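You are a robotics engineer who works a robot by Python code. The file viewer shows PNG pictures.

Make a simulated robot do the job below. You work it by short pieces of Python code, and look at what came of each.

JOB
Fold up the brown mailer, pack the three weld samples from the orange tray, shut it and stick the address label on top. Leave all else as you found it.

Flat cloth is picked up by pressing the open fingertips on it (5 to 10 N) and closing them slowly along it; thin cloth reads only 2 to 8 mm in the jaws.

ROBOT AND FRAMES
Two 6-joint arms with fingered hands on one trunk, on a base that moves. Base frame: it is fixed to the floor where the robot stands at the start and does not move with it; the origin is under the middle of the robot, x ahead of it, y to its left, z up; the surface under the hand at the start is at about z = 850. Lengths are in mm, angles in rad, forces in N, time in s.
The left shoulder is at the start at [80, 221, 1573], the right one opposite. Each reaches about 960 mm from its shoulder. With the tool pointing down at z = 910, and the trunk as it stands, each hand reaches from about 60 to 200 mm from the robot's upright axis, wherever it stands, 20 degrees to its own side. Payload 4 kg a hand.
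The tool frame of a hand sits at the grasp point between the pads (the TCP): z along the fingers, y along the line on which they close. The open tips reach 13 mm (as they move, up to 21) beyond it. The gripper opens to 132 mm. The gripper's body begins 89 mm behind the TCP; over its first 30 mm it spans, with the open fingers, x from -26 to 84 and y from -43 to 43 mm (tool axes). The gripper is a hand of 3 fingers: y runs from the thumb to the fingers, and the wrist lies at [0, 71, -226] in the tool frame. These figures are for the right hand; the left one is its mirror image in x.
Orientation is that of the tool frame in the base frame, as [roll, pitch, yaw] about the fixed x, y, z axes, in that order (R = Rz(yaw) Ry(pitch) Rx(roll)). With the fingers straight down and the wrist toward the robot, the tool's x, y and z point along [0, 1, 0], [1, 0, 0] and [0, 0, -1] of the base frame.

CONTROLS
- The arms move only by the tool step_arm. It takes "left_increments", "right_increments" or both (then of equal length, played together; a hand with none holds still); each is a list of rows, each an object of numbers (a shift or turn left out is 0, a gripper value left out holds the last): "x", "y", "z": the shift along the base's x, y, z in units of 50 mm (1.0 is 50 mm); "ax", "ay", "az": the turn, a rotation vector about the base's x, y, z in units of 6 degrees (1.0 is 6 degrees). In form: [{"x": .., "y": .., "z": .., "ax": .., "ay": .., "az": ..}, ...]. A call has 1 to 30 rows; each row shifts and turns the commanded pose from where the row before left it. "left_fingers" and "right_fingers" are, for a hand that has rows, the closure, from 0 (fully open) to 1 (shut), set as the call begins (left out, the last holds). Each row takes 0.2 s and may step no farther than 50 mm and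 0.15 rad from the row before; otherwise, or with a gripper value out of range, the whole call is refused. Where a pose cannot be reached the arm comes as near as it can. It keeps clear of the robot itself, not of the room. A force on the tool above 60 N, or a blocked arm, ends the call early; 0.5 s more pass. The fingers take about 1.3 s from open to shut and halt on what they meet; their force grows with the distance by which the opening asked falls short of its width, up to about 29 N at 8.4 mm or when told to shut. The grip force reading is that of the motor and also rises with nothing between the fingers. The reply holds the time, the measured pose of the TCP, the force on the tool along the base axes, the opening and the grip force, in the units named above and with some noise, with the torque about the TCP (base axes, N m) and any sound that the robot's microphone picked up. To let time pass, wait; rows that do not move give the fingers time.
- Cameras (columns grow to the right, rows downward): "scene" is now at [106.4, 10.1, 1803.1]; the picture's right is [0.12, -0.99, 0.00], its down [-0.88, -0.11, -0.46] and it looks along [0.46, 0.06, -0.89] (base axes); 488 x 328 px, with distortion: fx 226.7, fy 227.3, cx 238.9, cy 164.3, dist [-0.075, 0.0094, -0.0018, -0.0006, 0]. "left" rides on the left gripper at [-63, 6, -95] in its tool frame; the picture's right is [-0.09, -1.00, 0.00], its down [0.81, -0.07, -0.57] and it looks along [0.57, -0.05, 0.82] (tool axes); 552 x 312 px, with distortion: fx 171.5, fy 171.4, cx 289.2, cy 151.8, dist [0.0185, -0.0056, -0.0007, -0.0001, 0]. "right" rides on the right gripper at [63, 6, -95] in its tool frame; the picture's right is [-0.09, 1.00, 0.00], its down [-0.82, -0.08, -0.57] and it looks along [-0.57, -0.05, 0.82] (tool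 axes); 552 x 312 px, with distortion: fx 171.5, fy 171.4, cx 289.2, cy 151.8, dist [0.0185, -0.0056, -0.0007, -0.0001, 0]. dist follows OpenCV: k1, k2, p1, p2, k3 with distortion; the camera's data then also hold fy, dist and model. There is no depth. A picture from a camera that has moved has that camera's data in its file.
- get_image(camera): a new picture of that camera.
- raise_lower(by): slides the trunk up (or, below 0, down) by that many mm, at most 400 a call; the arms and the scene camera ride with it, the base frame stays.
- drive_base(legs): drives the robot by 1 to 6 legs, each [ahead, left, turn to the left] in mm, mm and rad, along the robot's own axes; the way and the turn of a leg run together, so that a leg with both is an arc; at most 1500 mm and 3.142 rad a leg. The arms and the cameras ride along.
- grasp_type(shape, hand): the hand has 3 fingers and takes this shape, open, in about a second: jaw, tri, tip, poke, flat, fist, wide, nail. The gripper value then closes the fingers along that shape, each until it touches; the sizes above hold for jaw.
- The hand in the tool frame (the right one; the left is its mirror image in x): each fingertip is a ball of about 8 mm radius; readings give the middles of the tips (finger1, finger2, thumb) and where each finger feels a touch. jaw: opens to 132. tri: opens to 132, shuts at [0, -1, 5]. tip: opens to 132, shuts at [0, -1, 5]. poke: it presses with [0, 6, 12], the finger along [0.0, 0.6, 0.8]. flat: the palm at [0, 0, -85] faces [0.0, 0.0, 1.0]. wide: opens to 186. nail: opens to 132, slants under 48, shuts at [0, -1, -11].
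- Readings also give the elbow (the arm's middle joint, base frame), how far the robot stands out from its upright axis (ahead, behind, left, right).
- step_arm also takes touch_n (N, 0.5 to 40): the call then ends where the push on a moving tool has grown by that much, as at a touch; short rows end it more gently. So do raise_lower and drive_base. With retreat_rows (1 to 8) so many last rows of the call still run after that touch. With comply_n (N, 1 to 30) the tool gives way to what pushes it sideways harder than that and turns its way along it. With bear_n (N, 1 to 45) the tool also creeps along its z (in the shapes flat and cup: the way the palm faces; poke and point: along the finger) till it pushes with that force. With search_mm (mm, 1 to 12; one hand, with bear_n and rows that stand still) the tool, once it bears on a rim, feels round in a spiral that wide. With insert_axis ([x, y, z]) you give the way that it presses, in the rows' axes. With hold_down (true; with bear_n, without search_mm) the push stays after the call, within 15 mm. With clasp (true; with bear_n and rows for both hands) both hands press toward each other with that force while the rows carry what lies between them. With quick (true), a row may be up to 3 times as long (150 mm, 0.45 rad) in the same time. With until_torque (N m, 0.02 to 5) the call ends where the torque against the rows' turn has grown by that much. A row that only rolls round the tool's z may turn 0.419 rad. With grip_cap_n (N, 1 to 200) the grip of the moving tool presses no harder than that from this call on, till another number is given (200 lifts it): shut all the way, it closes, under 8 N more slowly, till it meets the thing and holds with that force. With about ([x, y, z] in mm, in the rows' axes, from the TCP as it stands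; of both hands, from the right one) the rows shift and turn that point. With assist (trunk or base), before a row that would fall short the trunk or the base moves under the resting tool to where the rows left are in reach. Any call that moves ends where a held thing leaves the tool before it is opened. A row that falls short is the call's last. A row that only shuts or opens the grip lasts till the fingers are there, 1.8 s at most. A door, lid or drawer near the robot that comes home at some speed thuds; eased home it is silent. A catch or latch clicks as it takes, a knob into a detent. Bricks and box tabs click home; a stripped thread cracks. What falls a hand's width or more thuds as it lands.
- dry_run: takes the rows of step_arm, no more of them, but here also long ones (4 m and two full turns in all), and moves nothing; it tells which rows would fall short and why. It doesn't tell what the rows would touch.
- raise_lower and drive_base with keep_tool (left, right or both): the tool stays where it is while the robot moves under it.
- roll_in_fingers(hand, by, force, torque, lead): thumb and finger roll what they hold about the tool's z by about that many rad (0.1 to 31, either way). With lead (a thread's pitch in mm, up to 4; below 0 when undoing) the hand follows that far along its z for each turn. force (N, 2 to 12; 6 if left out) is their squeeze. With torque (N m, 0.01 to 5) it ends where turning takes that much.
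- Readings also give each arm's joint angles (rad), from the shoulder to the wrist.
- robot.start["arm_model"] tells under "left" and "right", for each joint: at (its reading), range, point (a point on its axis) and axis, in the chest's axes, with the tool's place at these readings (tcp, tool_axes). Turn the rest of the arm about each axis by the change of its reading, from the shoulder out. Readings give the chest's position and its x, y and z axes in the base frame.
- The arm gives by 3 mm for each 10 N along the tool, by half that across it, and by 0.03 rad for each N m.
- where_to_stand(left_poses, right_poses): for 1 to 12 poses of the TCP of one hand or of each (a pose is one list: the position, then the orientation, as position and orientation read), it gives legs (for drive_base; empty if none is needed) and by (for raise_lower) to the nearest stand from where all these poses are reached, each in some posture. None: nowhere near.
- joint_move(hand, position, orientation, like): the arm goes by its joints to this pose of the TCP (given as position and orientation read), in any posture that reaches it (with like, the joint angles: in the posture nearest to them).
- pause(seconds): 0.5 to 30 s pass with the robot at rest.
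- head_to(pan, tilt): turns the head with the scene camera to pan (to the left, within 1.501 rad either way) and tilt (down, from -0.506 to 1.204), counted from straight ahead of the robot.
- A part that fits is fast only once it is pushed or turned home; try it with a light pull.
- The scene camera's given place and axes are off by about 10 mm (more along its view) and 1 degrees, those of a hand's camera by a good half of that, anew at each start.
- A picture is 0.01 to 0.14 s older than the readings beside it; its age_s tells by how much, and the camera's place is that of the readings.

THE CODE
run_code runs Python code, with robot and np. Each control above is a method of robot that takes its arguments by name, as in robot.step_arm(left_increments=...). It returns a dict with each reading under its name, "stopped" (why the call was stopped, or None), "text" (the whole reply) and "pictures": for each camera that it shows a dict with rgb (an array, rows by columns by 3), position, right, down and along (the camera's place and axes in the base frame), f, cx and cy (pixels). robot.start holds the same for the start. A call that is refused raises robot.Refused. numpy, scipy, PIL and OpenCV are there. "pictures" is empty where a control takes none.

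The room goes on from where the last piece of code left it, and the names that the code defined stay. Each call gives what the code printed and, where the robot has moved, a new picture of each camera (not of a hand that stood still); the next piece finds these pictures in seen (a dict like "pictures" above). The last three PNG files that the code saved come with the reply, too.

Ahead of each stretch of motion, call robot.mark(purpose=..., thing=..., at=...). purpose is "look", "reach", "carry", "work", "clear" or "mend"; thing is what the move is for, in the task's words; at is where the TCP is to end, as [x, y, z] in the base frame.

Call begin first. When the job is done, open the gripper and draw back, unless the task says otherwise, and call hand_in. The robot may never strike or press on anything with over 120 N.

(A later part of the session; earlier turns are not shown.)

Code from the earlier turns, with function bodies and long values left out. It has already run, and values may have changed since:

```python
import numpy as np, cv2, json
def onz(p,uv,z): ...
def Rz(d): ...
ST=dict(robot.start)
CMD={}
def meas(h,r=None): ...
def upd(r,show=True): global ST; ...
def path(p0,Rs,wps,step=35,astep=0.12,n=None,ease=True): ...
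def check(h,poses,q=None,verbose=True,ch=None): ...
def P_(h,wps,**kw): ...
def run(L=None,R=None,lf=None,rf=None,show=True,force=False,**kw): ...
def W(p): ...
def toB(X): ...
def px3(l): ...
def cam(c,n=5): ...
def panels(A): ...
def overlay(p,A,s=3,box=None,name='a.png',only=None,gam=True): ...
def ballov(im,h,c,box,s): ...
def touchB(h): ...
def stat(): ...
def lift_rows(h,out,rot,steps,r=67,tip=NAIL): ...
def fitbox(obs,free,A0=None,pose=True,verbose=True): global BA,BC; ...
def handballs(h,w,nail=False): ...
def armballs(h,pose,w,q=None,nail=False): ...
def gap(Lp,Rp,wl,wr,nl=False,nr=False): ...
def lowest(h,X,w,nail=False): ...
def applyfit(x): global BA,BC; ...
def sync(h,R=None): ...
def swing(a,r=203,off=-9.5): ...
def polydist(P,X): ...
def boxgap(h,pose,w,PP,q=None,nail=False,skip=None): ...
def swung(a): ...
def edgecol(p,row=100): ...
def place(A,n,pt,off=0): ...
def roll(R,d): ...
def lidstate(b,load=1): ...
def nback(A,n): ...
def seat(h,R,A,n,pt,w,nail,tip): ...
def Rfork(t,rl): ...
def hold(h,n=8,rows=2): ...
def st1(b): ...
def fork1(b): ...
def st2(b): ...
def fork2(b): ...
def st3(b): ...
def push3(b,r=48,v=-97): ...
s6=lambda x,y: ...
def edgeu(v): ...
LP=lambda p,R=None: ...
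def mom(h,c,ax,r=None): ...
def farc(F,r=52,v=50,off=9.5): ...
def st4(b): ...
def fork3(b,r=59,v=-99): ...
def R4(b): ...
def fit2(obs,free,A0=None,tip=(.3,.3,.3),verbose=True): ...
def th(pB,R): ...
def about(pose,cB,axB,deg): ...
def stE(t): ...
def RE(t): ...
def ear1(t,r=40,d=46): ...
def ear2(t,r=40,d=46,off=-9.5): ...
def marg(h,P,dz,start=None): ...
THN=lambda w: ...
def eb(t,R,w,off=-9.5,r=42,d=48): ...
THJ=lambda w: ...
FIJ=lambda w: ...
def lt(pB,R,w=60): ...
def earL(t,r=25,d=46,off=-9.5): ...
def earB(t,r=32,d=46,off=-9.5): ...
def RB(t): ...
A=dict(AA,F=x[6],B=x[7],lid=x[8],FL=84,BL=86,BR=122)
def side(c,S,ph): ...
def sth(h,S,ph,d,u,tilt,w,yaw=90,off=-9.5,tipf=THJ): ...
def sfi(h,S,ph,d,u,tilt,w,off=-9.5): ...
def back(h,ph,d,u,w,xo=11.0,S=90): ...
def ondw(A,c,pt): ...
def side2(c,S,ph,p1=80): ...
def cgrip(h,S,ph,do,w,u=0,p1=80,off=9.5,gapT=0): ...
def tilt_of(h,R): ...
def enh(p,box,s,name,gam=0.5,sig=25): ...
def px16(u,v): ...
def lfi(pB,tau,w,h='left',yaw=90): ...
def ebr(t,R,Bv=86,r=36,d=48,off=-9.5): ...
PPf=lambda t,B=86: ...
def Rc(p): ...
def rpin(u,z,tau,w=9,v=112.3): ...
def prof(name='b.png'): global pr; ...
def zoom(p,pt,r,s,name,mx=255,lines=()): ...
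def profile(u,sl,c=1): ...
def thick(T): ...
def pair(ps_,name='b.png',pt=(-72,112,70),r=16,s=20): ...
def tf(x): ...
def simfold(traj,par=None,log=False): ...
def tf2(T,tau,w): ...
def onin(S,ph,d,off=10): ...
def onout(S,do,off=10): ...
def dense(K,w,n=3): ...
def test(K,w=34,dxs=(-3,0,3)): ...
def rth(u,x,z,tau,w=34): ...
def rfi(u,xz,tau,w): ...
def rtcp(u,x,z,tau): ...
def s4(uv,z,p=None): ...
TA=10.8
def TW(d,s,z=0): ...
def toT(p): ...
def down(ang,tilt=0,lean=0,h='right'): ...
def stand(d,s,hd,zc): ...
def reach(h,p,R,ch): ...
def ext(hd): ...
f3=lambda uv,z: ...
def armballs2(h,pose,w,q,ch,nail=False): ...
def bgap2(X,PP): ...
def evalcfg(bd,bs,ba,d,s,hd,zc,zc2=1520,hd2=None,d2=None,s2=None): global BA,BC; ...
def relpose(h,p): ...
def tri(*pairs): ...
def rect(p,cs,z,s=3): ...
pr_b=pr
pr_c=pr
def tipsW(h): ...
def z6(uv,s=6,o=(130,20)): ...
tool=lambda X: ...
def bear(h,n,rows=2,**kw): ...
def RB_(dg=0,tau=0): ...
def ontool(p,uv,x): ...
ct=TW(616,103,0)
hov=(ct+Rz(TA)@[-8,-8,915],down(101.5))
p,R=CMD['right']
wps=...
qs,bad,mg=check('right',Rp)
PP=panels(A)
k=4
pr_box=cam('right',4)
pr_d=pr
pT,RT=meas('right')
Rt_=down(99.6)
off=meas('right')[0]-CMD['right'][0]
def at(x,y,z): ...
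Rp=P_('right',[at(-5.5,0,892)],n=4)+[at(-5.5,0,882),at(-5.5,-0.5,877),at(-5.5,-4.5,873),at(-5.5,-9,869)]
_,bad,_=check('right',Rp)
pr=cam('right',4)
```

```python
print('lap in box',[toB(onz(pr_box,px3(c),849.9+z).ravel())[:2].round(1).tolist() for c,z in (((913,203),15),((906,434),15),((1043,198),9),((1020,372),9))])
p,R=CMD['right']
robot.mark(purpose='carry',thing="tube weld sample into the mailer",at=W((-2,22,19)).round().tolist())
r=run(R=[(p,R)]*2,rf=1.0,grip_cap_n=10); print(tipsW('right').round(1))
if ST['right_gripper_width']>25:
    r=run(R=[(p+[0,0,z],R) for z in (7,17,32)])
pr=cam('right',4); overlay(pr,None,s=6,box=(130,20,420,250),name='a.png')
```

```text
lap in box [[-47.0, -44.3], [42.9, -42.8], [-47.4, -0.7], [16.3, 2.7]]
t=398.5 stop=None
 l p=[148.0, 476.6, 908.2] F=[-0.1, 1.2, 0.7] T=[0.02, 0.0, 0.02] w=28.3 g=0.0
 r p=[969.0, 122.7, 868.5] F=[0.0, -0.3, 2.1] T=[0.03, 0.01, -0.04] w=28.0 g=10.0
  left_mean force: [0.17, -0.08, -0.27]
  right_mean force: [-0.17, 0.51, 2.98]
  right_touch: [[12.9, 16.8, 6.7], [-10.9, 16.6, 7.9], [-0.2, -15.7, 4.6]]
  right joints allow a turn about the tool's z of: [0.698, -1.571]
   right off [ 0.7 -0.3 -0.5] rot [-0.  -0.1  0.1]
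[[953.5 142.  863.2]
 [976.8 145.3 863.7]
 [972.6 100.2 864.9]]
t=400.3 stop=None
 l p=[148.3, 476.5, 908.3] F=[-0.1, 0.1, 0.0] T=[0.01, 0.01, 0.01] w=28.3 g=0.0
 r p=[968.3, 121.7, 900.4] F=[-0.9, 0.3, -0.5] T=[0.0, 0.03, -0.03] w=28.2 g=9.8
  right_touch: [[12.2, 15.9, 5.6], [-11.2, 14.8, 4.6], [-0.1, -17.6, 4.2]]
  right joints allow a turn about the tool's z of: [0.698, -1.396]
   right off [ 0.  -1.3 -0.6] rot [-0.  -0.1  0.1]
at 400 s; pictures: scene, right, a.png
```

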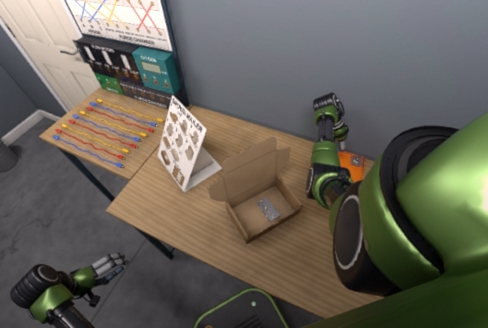

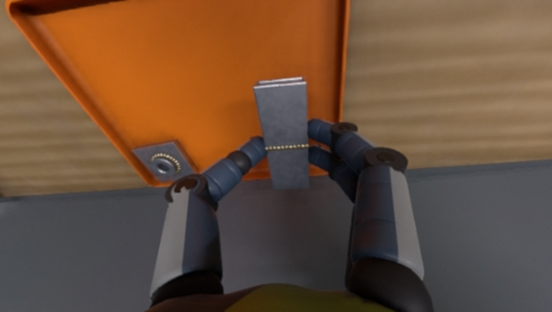

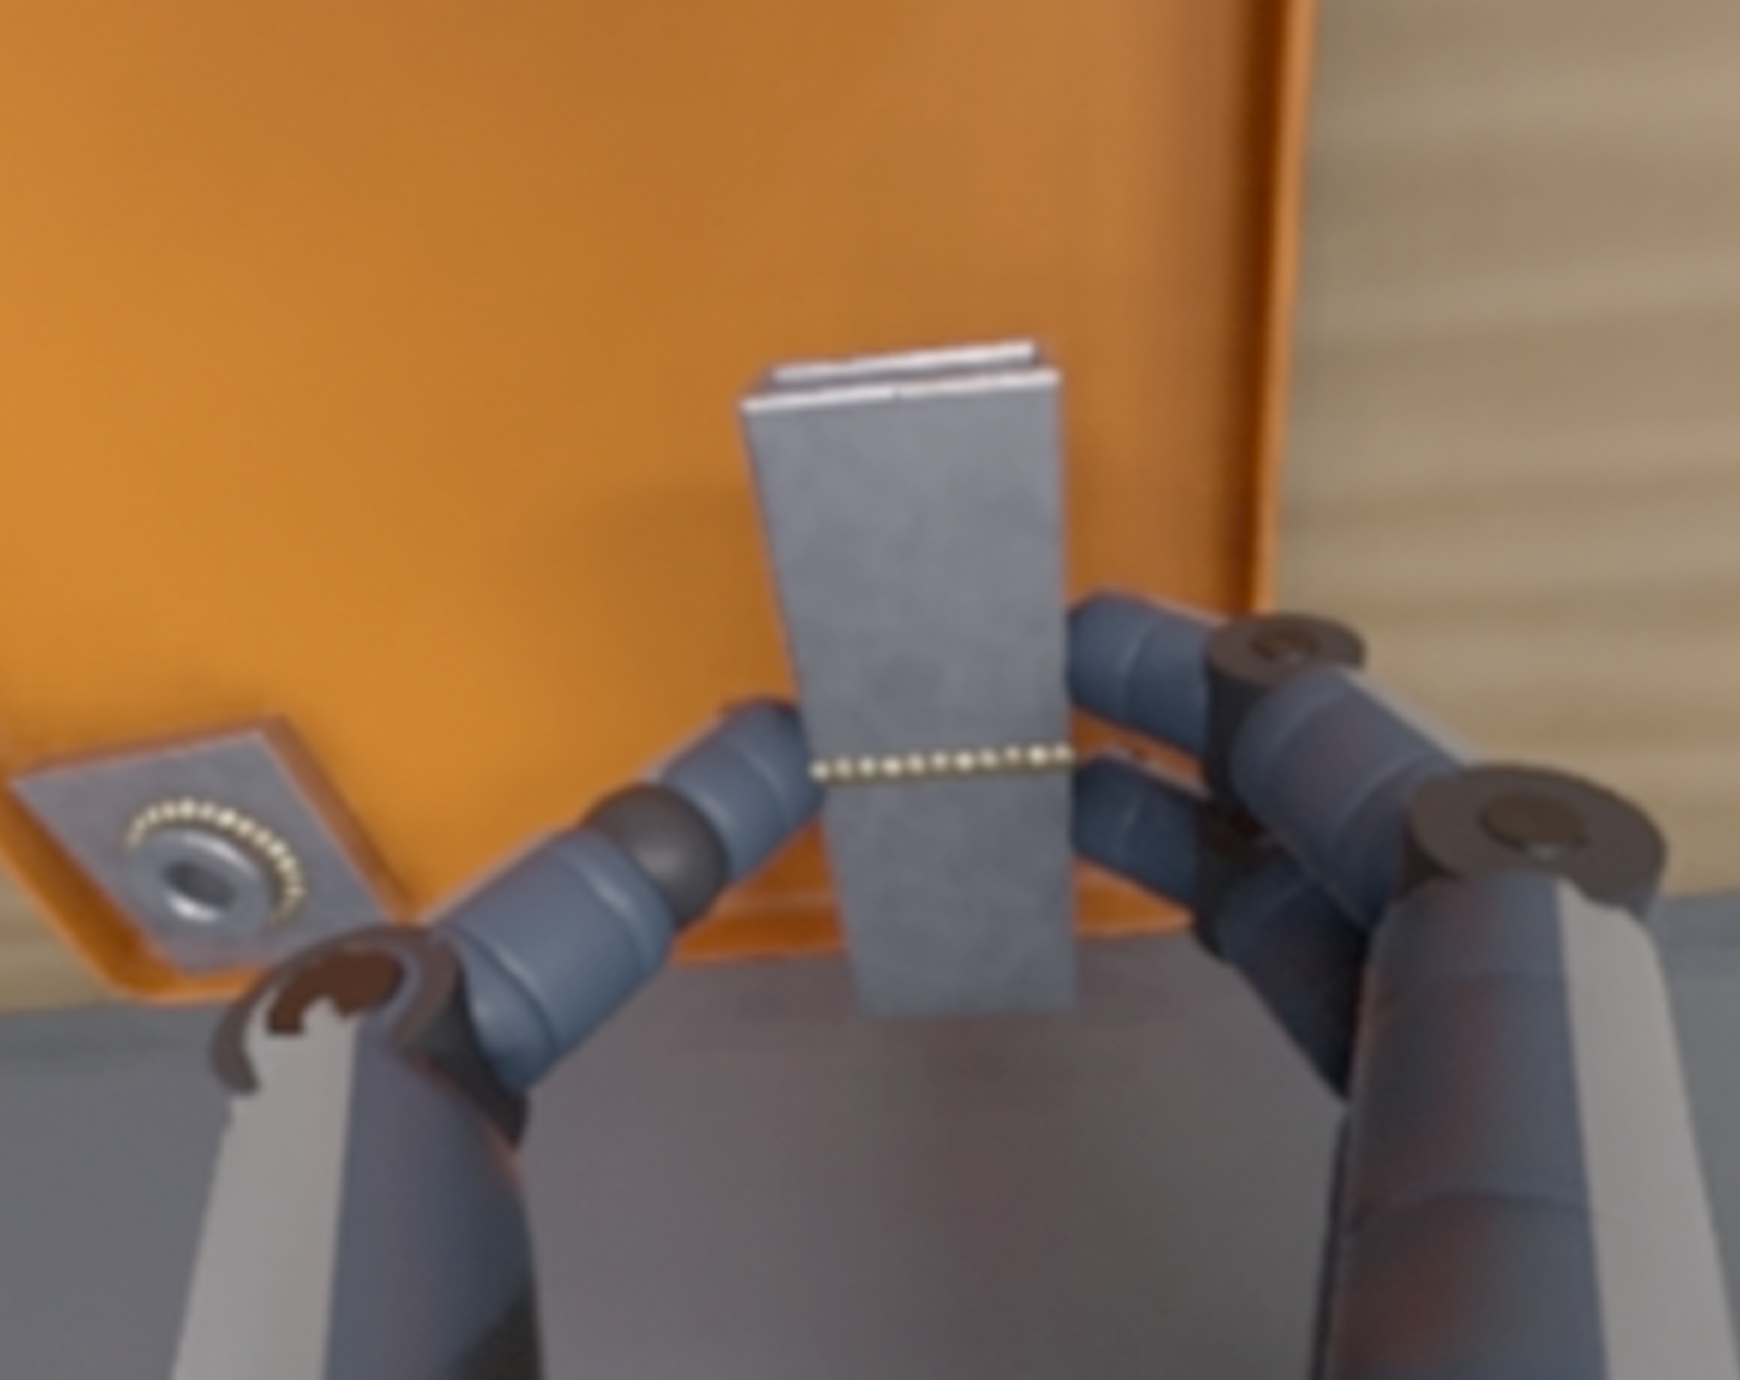

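```python
p,R=CMD['right']
fin=(W((-2,22,22)),RB_(0,-7))
wps=[(p+Rz(TA)@[-25,-25,32],down(108)),(W((20,-290,105)),down(135)),(W((0,-160,114)),RB_(5)),(W((-3,-40,112)),RB_(12)),(W((-2,16,92)),RB_(12,-2)),(W((-2,22,60)),RB_(5,-5)),(W((-2,22,33)),fin[1])]
Rp=P_('right',wps,step=38); Rp+=path(*Rp[-1],[fin],n=2)
qs,bad,mg=check('right',Rp); PP=panels(A)
print([min(((k,v) for k,v in boxgap('right',x,30,PP,q).items() if k!='base'),key=lambda t:t[1]) for x,q in zip(Rp,qs)])
assert not bad and mg>0.05
robot.mark(purpose='carry',thing="tube weld sample into the mailer",at=fin[0].round().tolist())
r=run(R=Rp); stat()
pr=cam('right',4); overlay(pr,None,s=3,name='a.png')
```

```text
right n 18 min margin 0.12 bad [] q [-0.22, -0.2, 2.0, -0.85, -1.86, -1.62]
[('DR', 123), ('DR', 123), ('DR', 115), ('DR', 111), ('DR', 96), ('DR', 72), ('DR', 56), ('DR', 57), ('SR', 38), ('SR1', 29), ('SR1', 29), ('SR1', 39), ('F', 58), ('F', 54), ('SL1', 42), ('SL1', 27), ('SL1', 26), ('SL2', 26)]
t=405.0 stop=None
 l p=[145.8, 476.1, 909.2] F=[-0.2, 0.8, 0.3] T=[0.02, 0.01, -0.03] w=28.3 g=0.1
 r p=[563.8, 220.8, 869.5] F=[-0.3, 0.1, -0.6] T=[-0.03, 0.0, -0.01] w=28.2 g=10.0
  right_touch: [[11.7, 15.3, 5.1], [-11.3, 15.0, 5.0], [-1.5, -16.6, 4.4]]
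  right joints allow a turn about the tool's z of: [0.175, -1.396]
   right off [-1.4  0.8 -2.4] rot [-0.  -0.  -0.1]
left tips [[48.1, 489.4, 73.1], [71.1, 497.1, 72.1], [50.5, 520.5, 38.8]] F_B [0.6 0.5 0.3] touch None
right tips [[-13.2, 44.0, 11.9], [9.7, 43.8, 12.3], [-2.2, 0.5, 18.8]] F_B [-0.   0.3 -0.6] touch [[-13.5, 38.1, 12.7], [9.5, 37.8, 12.8], [-0.4, 6.6, 17.3]]
at 405 s; pictures: scene, right, a.png
```

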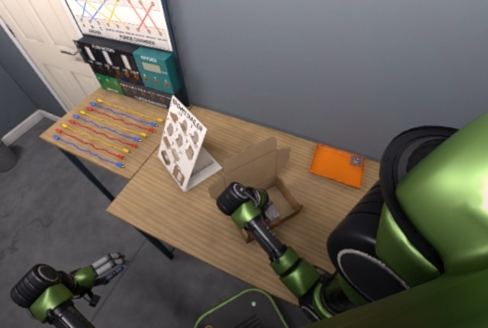

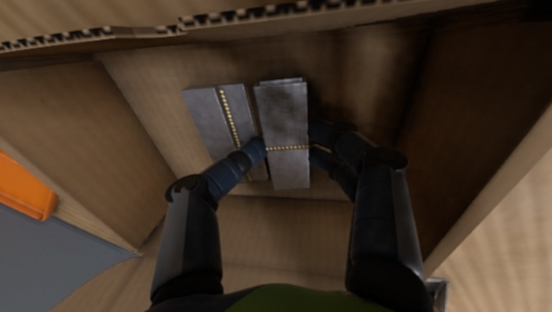

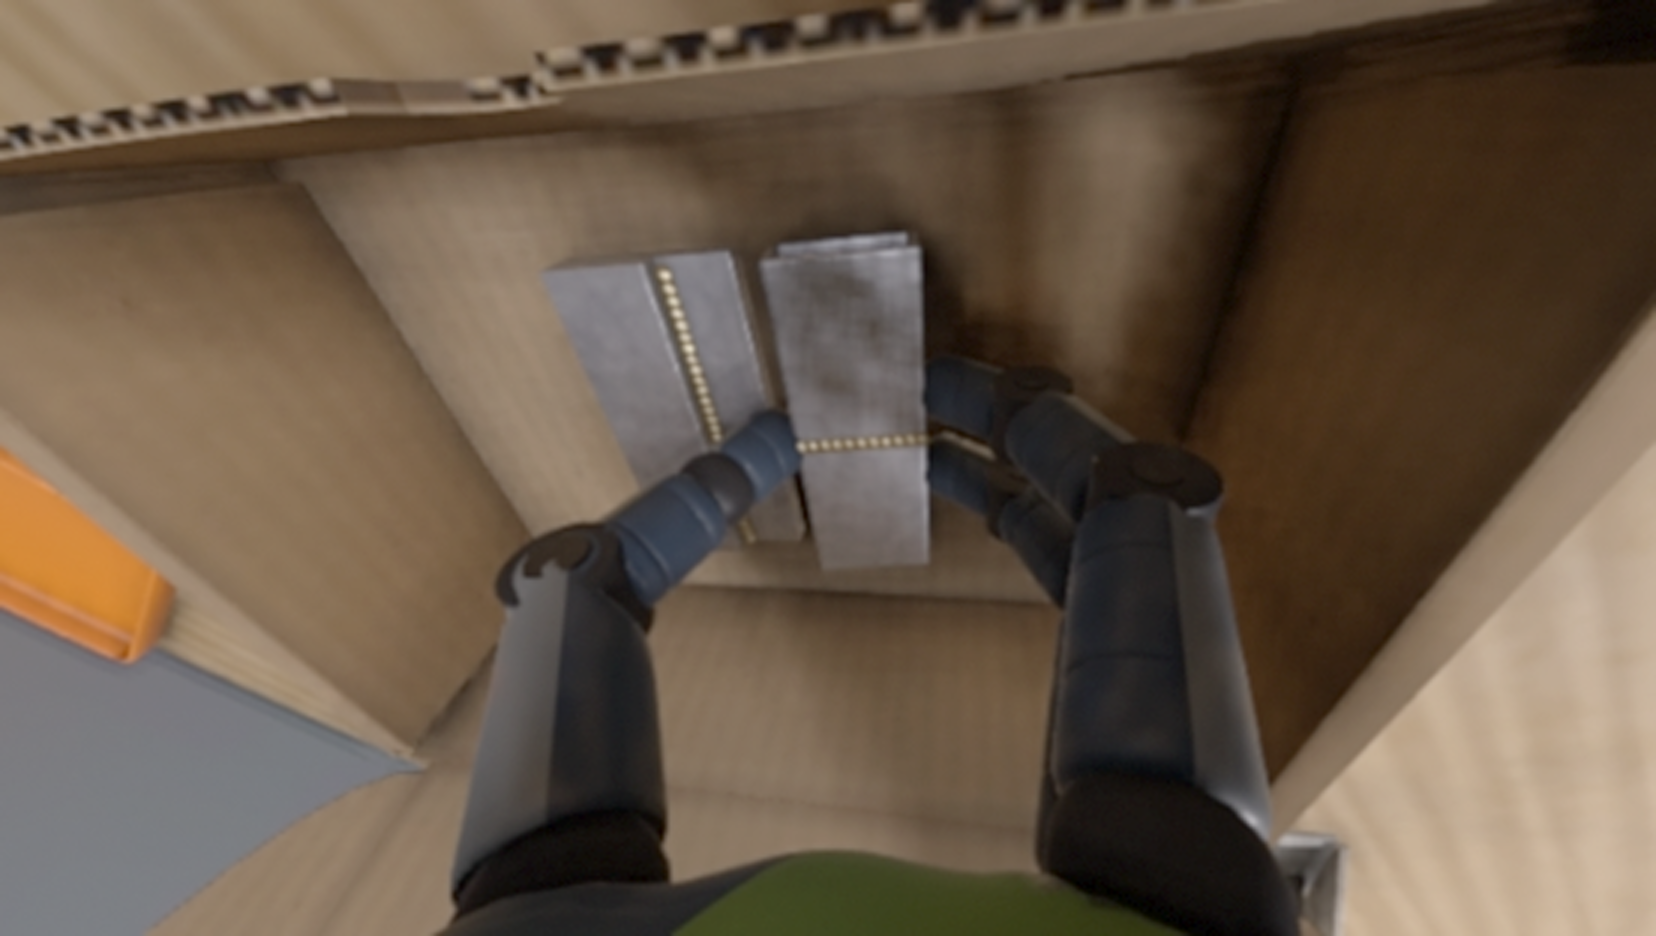

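```python
X,e=tri((pr_b,px3((602,417))),(pr_d,px3((484,479))),(pr_c,z6((316,895)))); print('boss top centre',X.round(1),toT(X).round(0),e)
for a,b,c in (((527,335),(396,425),(108,716)),((679,354),(516,404),(478,764))):
    Y,e=tri((pr_b,px3(a)),(pr_d,px3(b)),(pr_c,z6(c))); print('plate corner',Y.round(1),toT(Y).round(1),e)
cs=X.copy()
hov=(np.r_[cs[:2],905],down(163))
p,R=CMD['right']
wps=[(p+[0,0,1],R),(W((-2,22,62)),RB_(5,-4)),(W((-3,5,104)),RB_(12)),(W((-10,-150,108)),RB_(10)),(W((-20,-330,95)),down(163)),hov]
Rp=[CMD['right']]+P_('right',wps,step=42); qs,bad,mg=check('right',Rp); PP=panels(A)
print([min(((k,v) for k,v in boxgap('right',x,40,PP,q).items() if k!='base'),key=lambda t:t[1]) for x,q in zip(Rp,qs)])
assert not bad and mg>0.05
robot.mark(purpose='reach',thing="square weld sample with the boss",at=hov[0].round().tolist())
r=run(R=Rp,rf=1-38/132,grip_cap_n=200)
pr=cam('right',8); pr_e=pr; overlay(pr,None,s=6,box=(130,20,420,250),name='a.png')
```

```text
boss top centre [1029.1   -8.3  863.6] [649. -54. 864.] [1.2, 1.4, 1.6]
plate corner [1011.8  -38.   858.3] [626.9 -79.9 858.3] [0.9, 1.1, 0.2]
plate corner [996.1   9.7 859.6] [620.4 -30.1 859.6] [1.2, 0.9, 0.5]
right n 16 min margin 0.14 bad [] q [1.02, 0.52, 1.21, -0.27, -1.08, -2.72]
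[('SL1', 24), ('SL1', 37), ('F', 54), ('SR1', 55), ('SR1', 26), ('SR', 29), ('SR1', 23), ('SR', 40), ('SR', 74), ('DR', 101), ('DR', 125), ('F', 143), ('F', 142), ('F', 144), ('F', 150), ('F', 162)]
t=409.7 stop=None
 l p=[147.7, 476.7, 908.1] F=[0.1, -0.3, 0.3] T=[0.03, 0.01, -0.01] w=28.3 g=0.2
 r p=[1029.9, -12.7, 902.5] F=[-2.6, -0.6, -0.1] T=[0.03, -0.16, -0.07] w=38.2 g=0.1
  right_touch: [None, None, [-4.4, -62.1, -45.0]]
  right joints allow a turn about the tool's z of: [1.571, -0.175]
   right off [ 0.8 -4.4 -2.5] rot [ 0.1 -0.1 -0.1]
at 410 s; pictures: scene, right, a.png
```

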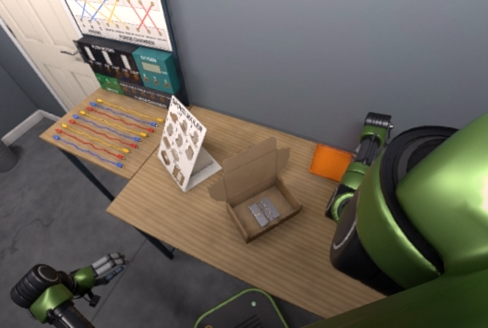

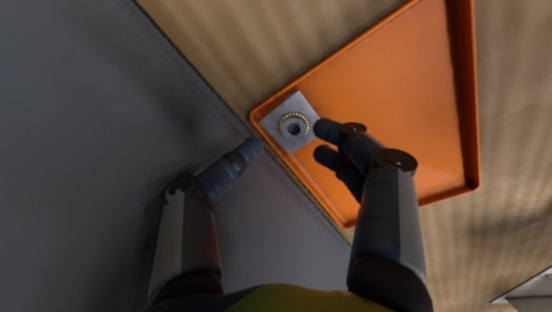

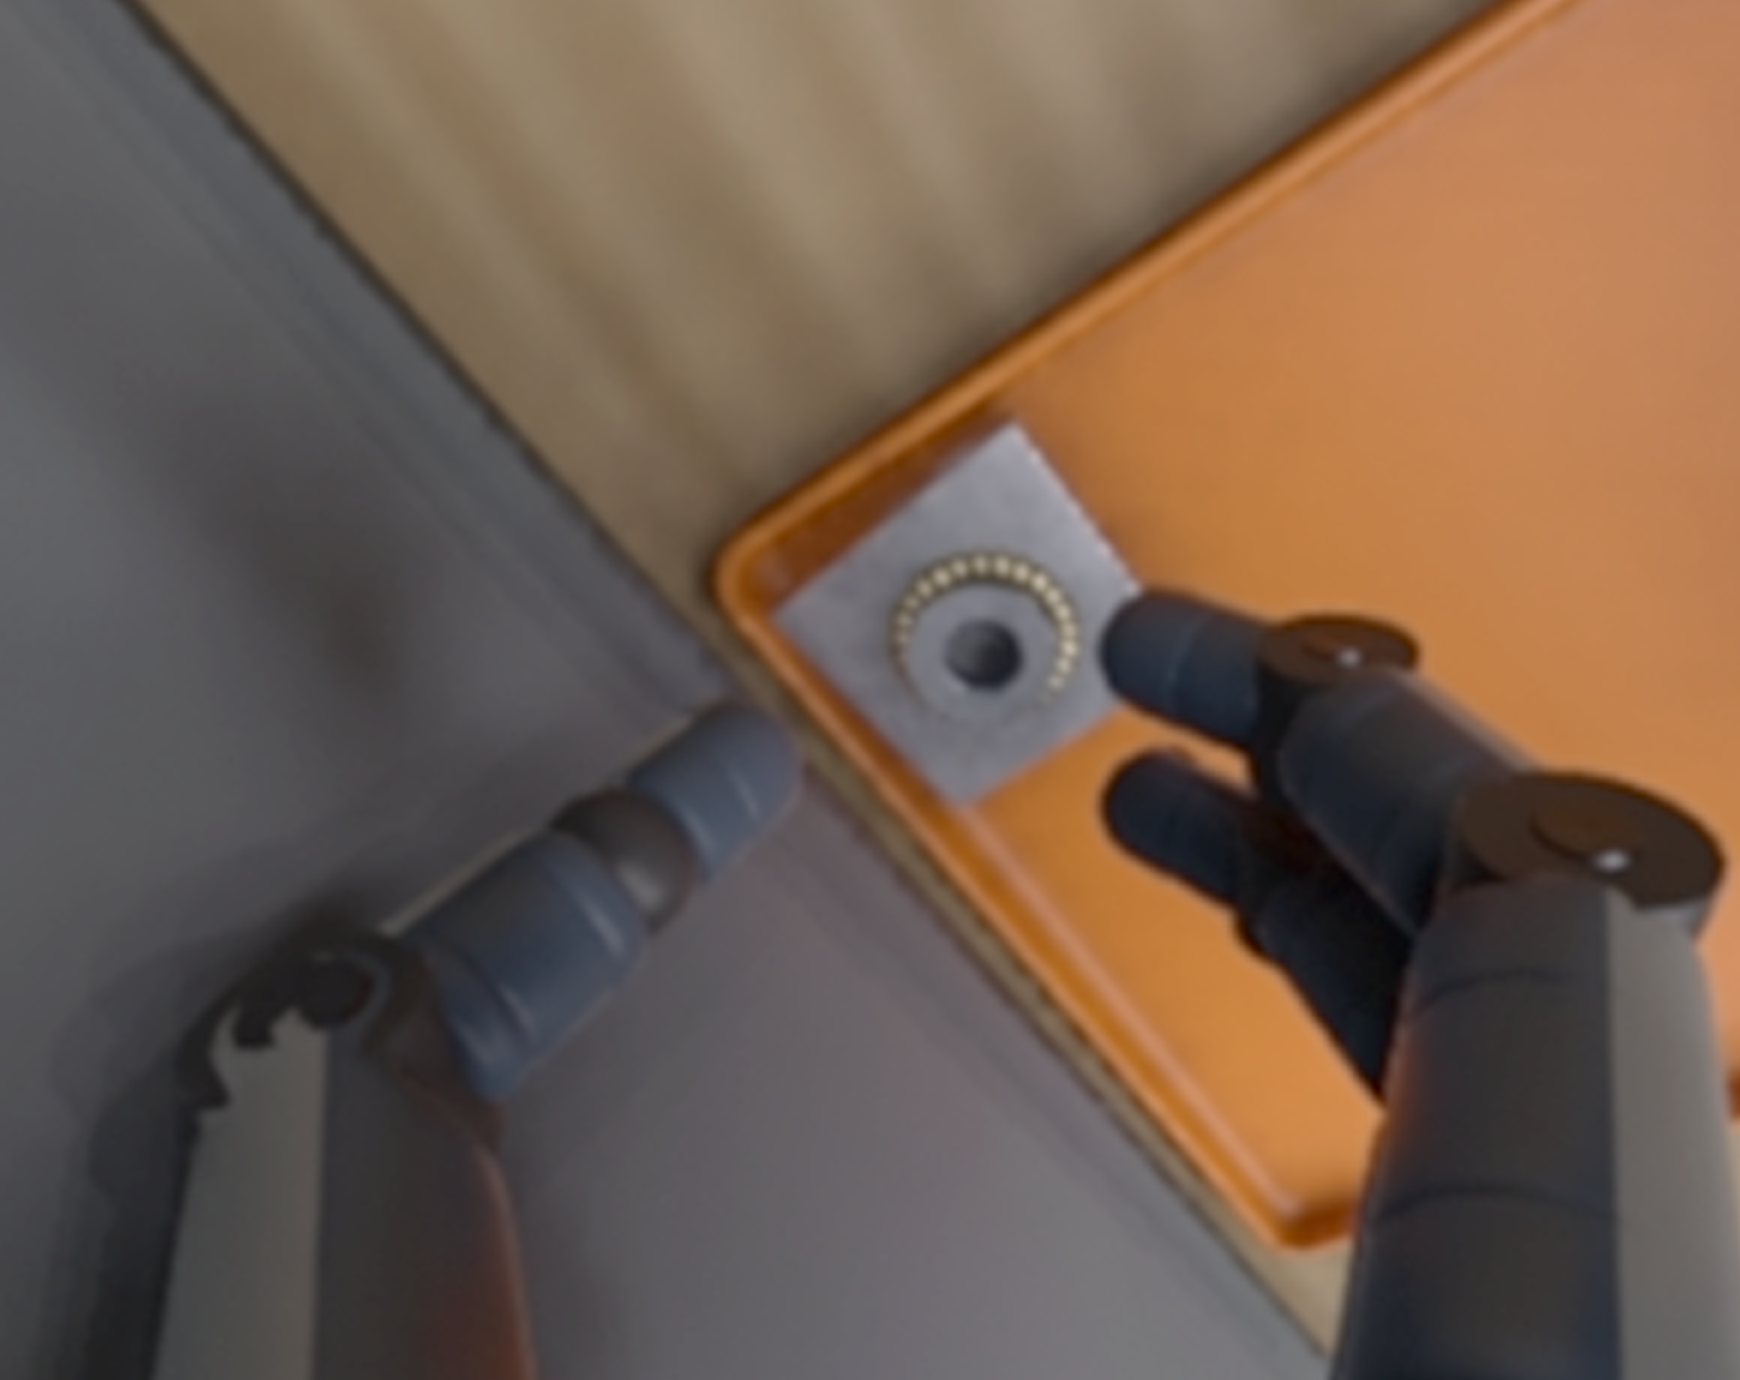

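```python
pT,RT=meas('right')
print('wall touch',toT(pT+RT@np.array([-4.4,-62.1,-45.0])).round(1))
X,e=tri((pr_b,px3((602,417))),(pr_d,px3((484,479))),(pr_e,z6((983,655)))); print('boss top centre',toT(X).round(1),e); cs=X
X,e=tri((pr_b,px3((527,335))),(pr_d,px3((396,425))),(pr_e,z6((1015,422)))); print('near right corner',toT(X).round(1),e)
print('plate',[toT(onz(pr_e,z6(c),859.7).ravel())[:2].round(1).tolist() for c in ((1015,422),(775,612),(965,805),(1140,590),(1110,718))])
print('hole',toT(onz(pr_e,z6((983,655)),864).ravel()).round(1),'dia',np.linalg.norm(onz(pr_e,z6((945,655)),864)-onz(pr_e,z6((1022,655)),864)).round(1))
print('right rim inner',[toT(onz(pr_e,z6(c),864.5).ravel())[:2].round(1).tolist() for c in ((760,540),(1000,378),(1300,185))],'back rim inner',[toT(onz(pr_e,z6(c),864.5).ravel())[:2].round(1).tolist() for c in ((770,630),(960,840))])
print('tips',[tool(onz(pr_e,z6(c),pT[2]-5).ravel())[:2].round(1).tolist() for c in ((1102,655),(1102,808),(802,765))],ST['right_fingertips'])
ps=cam('scene',6); overlay(ps,A,s=10,box=(200,130,380,250),name='a.png')
```

```text
wall touch [706.3 -83.7 947.6]
boss top centre [645.3 -51.3 868.5] [1.3, 2.4, 1.6]
near right corner [623.9 -76.7 862.2] [0.7, 2.0, 1.5]
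plate [[622.7, -76.3], [669.9, -71.7], [664.9, -23.6], [619.5, -44.1], [634.4, -25.9]]
hole [644.9 -49.5 864. ] dia 12.1
right rim inner [[662.4, -83.3], [620.8, -83.6], [579.1, -82.8]] back rim inner [[670.4, -71.1], [667.9, -20.5]]
tips [[10.9, 23.9], [-12.2, 23.7], [-2.3, -15.3]] [[11.4, 26.8, 4.0], [-11.5, 27.6, 5.6], [-0.3, -27.0, 4.1]]
at 410 s; pictures: a.png
```

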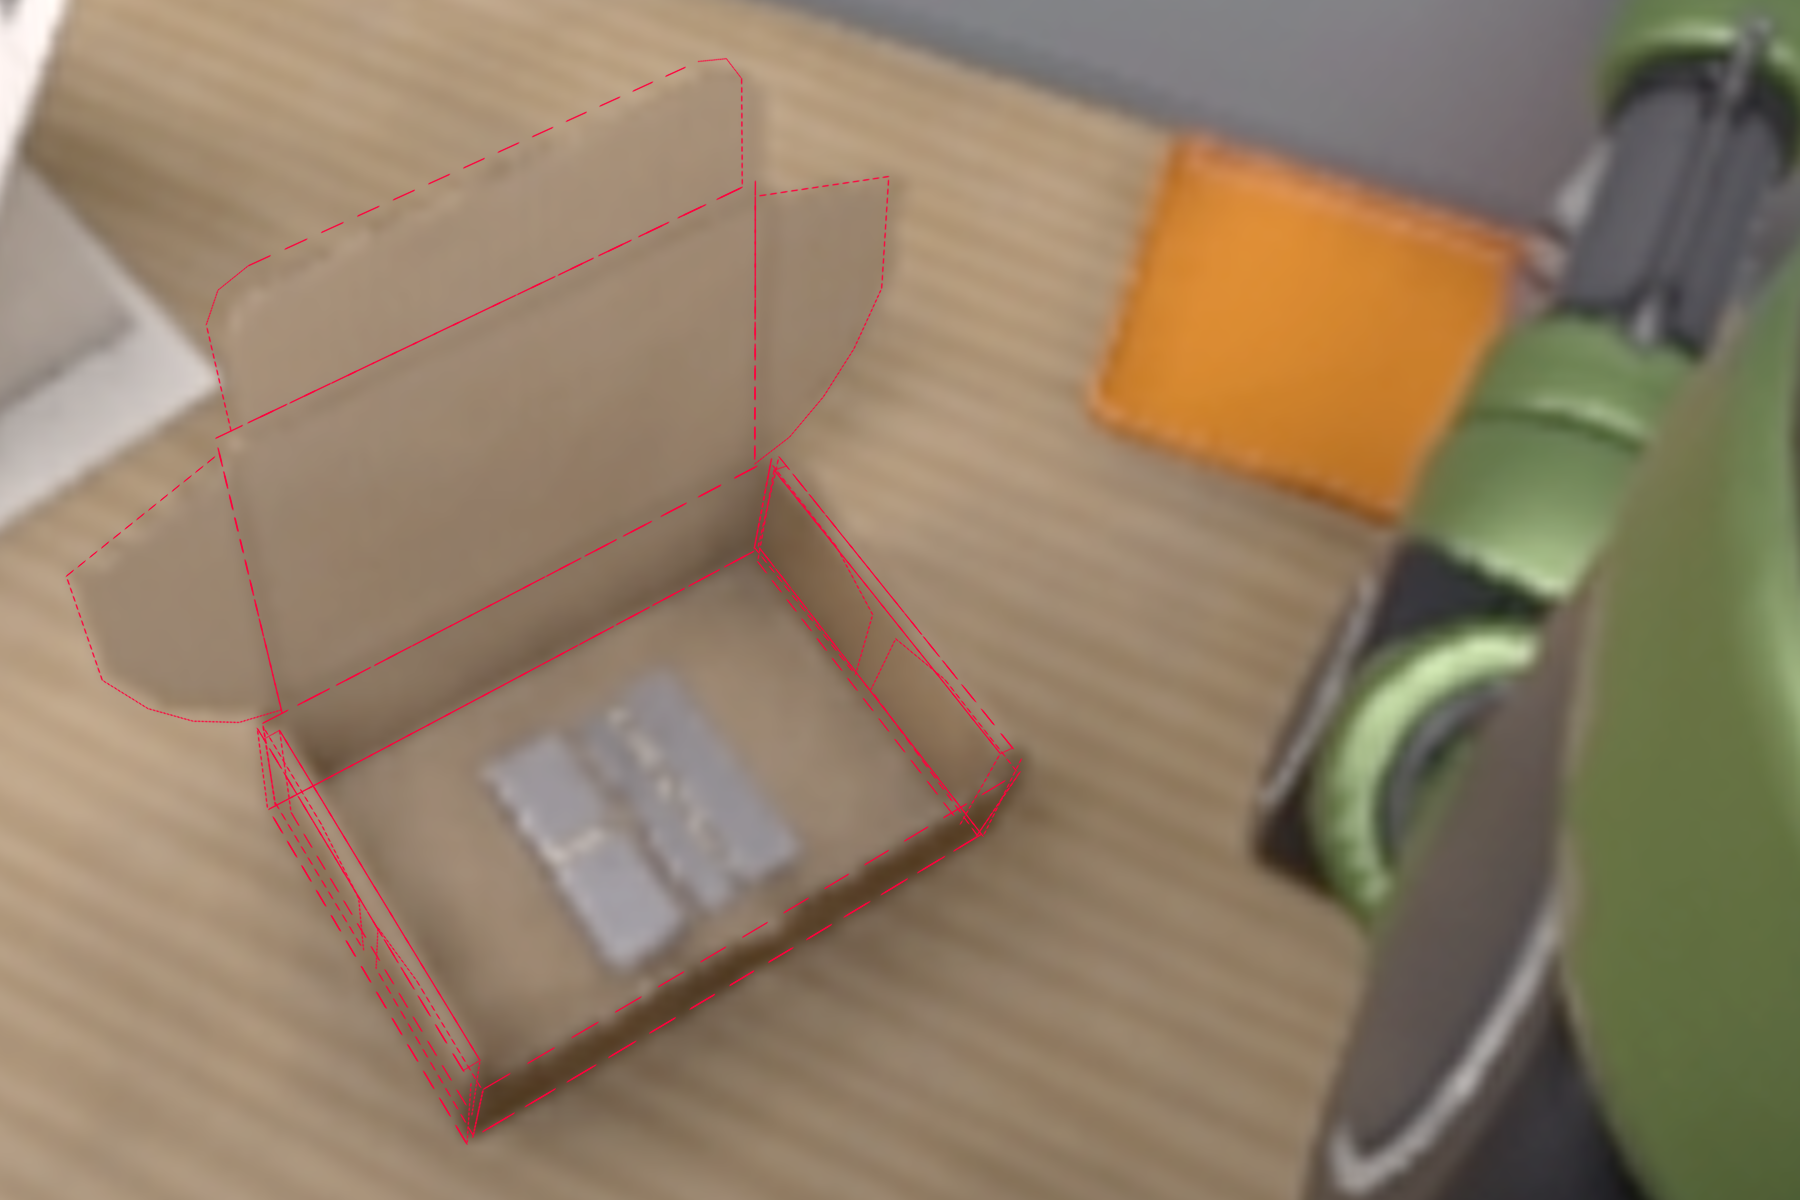

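```python
import inspect
pR=cam('right',5); pS=cam('scene',5)
from PIL import Image
Image.fromarray(np.clip(pR['rgb'],0,255).astype(np.uint8)).resize((1656,936),Image.LANCZOS).save('r.png')
Image.fromarray(np.clip(pS['rgb'],0,255).astype(np.uint8)).resize((1464,984),Image.LANCZOS).save('s.png')
print(meas('right'),ST['right_fingertips'],ST['right_joints'] if 'right_joints' in ST else list(ST))
```

```text
(array([1029.9,  -12.7,  902.5]), array([[-0.3, -1. ,  0. ],
       [-1. ,  0.3,  0. ],
       [-0. , -0. , -1. ]])) [[11.4, 26.8, 4.0], [-11.5, 27.6, 5.6], [-0.3, -27.0, 4.1]] ['stopped', 'text', 'clock', 'left_position', 'left_orientation', 'left_contact_force', 'left_ft_torque', 'left_gripper_width', 'left_grasp_force', 'left_shape', 'left_fingertips', 'left_joint angles', 'left_elbow', 'right_position', 'right_orientation', 'right_contact_force', 'right_ft_torque', 'right_gripper_width', 'right_grasp_force', 'right_shape', 'right_fingertips', 'right_joint angles', 'right_elbow', 'trunk travel left (down, up)', 'robot x, y, heading', 'stands out', 'chest position', 'chest axes', 'head pan, tilt', 'pictures', 'arm_model', 'left hand out of reach, approached as far as the arm can', "left joints allow a turn about the tool's z of", "right joints allow a turn about the tool's z of", 'stopped in row 6 (left hand)', 'stopped in row 8 (right hand)', 'left_mean force', 'left_still pressing with', 'right_mean force', 'right_touch', 'stopped in row 9 (right hand)', 'stopped in row 5 (right hand)', 'left_touch', 'stopped in row 7 (right hand)', 'right_still pressing with', 'stopped in row 5 (left hand)', 'stopped in row 2 (left hand)', 'stopped in row 8 (left hand)', 'heard']
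at 410 s; pictures: r.png, s.png
```

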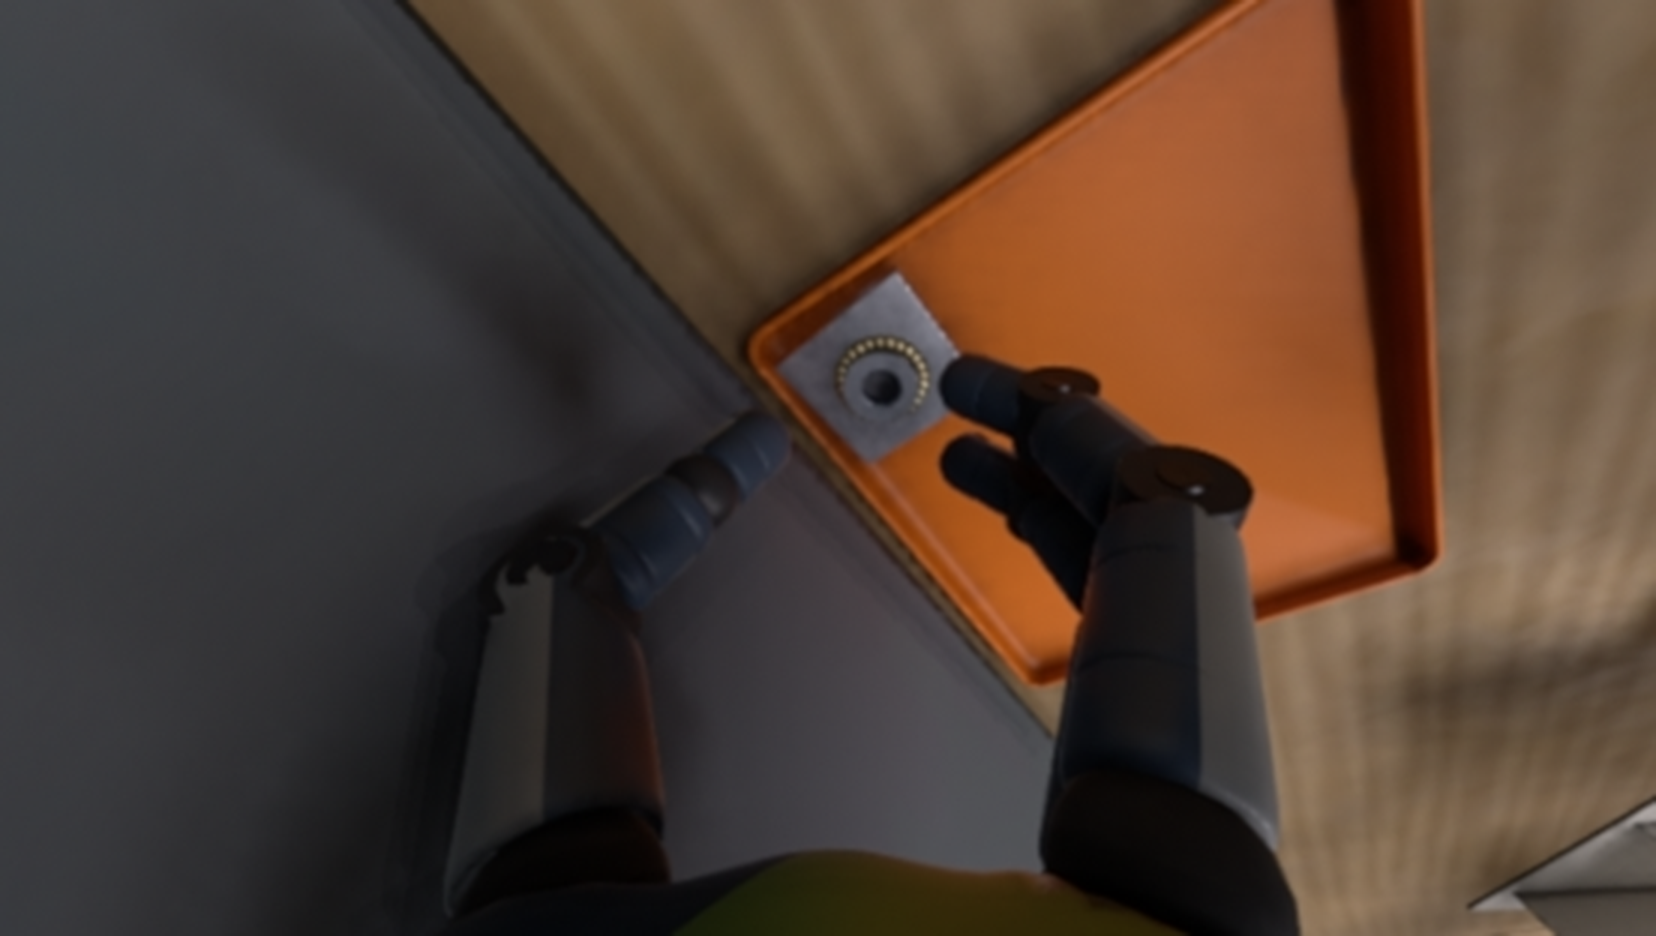

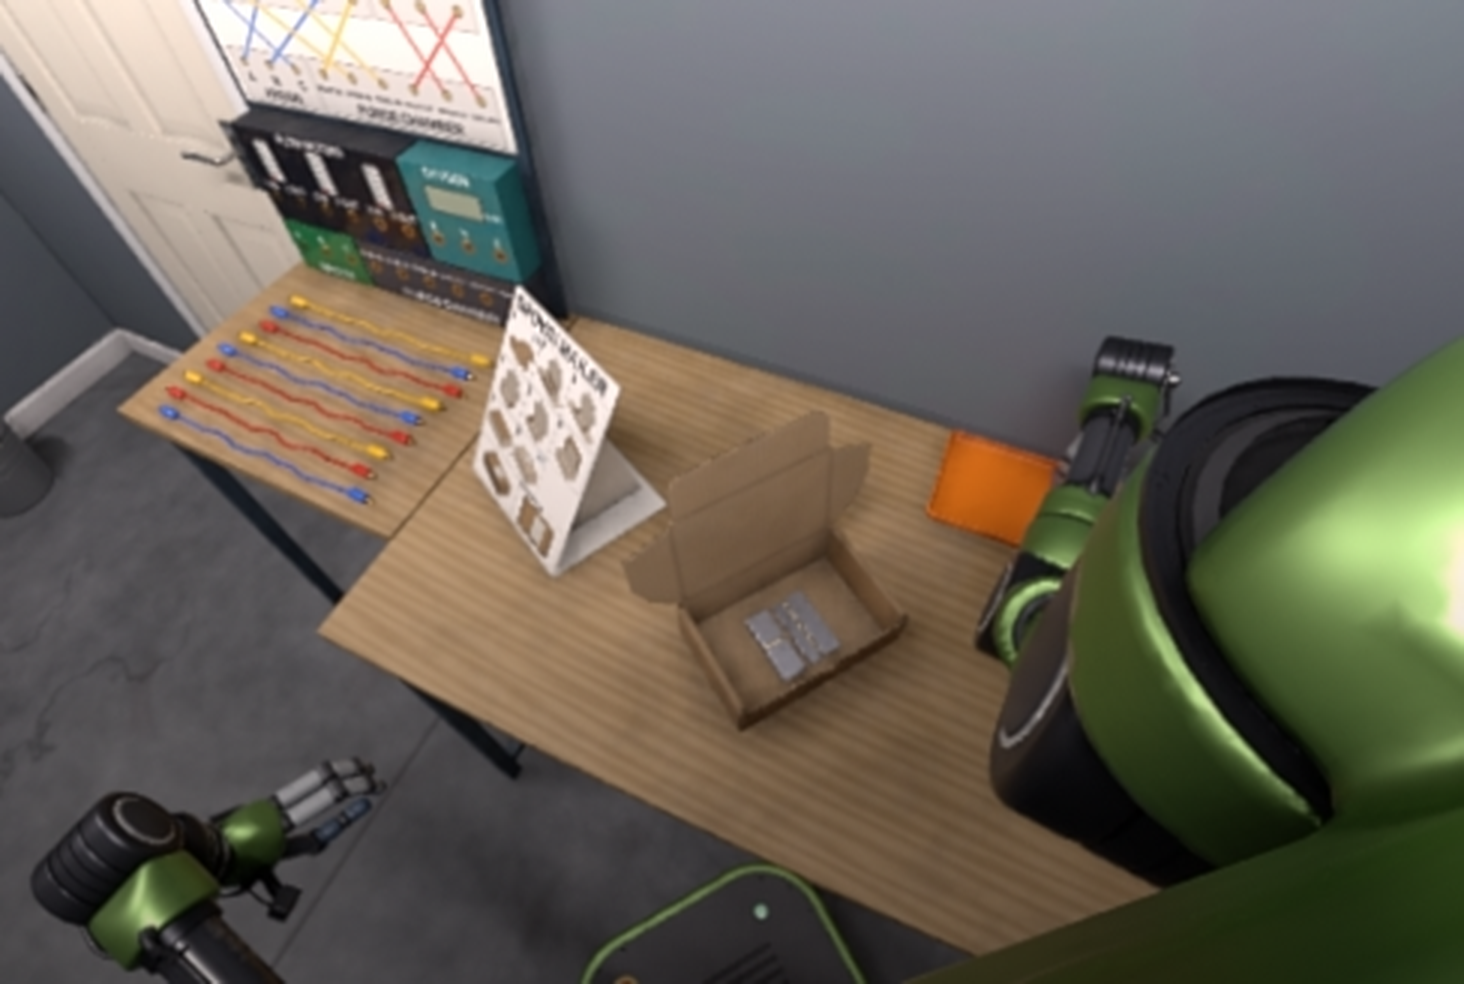

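```python
pR0=pR; pose0=meas('right')
for yaw in (106.5,110,115,120):
    R=down(yaw); p=TW(646,-50.5,0)-R@np.array([-0.3,-27,0]); p[2]=890
    p2=p+Rz(TA)@np.array([-12,-10,-21])
    X=P_('right',[(p,R),(p2,R)],step=25); qs,bad,m=check('right',X)
    A_=np.concatenate([armballs('right',x,38,q,False) for x,q in zip(X[2:],qs[2:])]); print(yaw,'max d',(toT(A_[:,:3])[:,0]+A_[:,3]).max())
print(toT(pose0[0]))
```

```text
right n 10 min margin 0.42 bad [] q [0.92, 0.64, 0.9, -0.7, -1.48, -1.63]
106.5 max d 692.8747167510769
right n 9 min margin 0.43 bad [] q [0.92, 0.62, 0.94, -0.69, -1.46, -1.69]
110 max d 691.4102130963857
right n 9 min margin 0.42 bad [] q [0.93, 0.59, 1.0, -0.68, -1.42, -1.78]
115 max d 691.5055054752424
right n 8 min margin 0.42 bad [] q [0.93, 0.56, 1.05, -0.67, -1.37, -1.86]
120 max d 689.6998953707472
[649.5 -58.4 902.5]
at 410 s; pictures: none, as the robot has not moved
```

```python
R=down(106.5); p=TW(646,-50.5,0)-R@np.array([-0.3,-27,0]); p[2]=888
robot.mark(purpose='reach',thing='third weld sample',at=p.round().tolist())
pm=pose0[0]*.6+p*.4+Rz(TA)@np.array([-5,0,3])
X=P_('right',[(pm,down(140)),(p,R)],step=25,astep=0.14)
r=run(R=X+[X[-1]])
pR1=cam('right',5)
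enh(pR1,(200,60,400,200),7,'r.png')
print(toT(tipsW('right')))
```

```text
t=412.1 stop=None
 l p=[148.0, 476.7, 908.2] F=[0.9, 0.9, -0.6] T=[-0.02, 0.02, 0.0] w=28.3 g=0.0
 r p=[1017.0, 17.9, 885.9] F=[-0.4, -1.1, 0.1] T=[0.05, -0.04, -0.03] w=38.7 g=0.1
  right joints allow a turn about the tool's z of: [0.698, -1.222]
   right off [-0.1 -2.3 -2.1] rot [-0.1 -0.1  0.1]
[[628.4  -0.5 881.8]
 [651.2   2.7 880.3]
 [645.5 -53.5 881.8]]
at 412 s; pictures: scene, right, r.png
```

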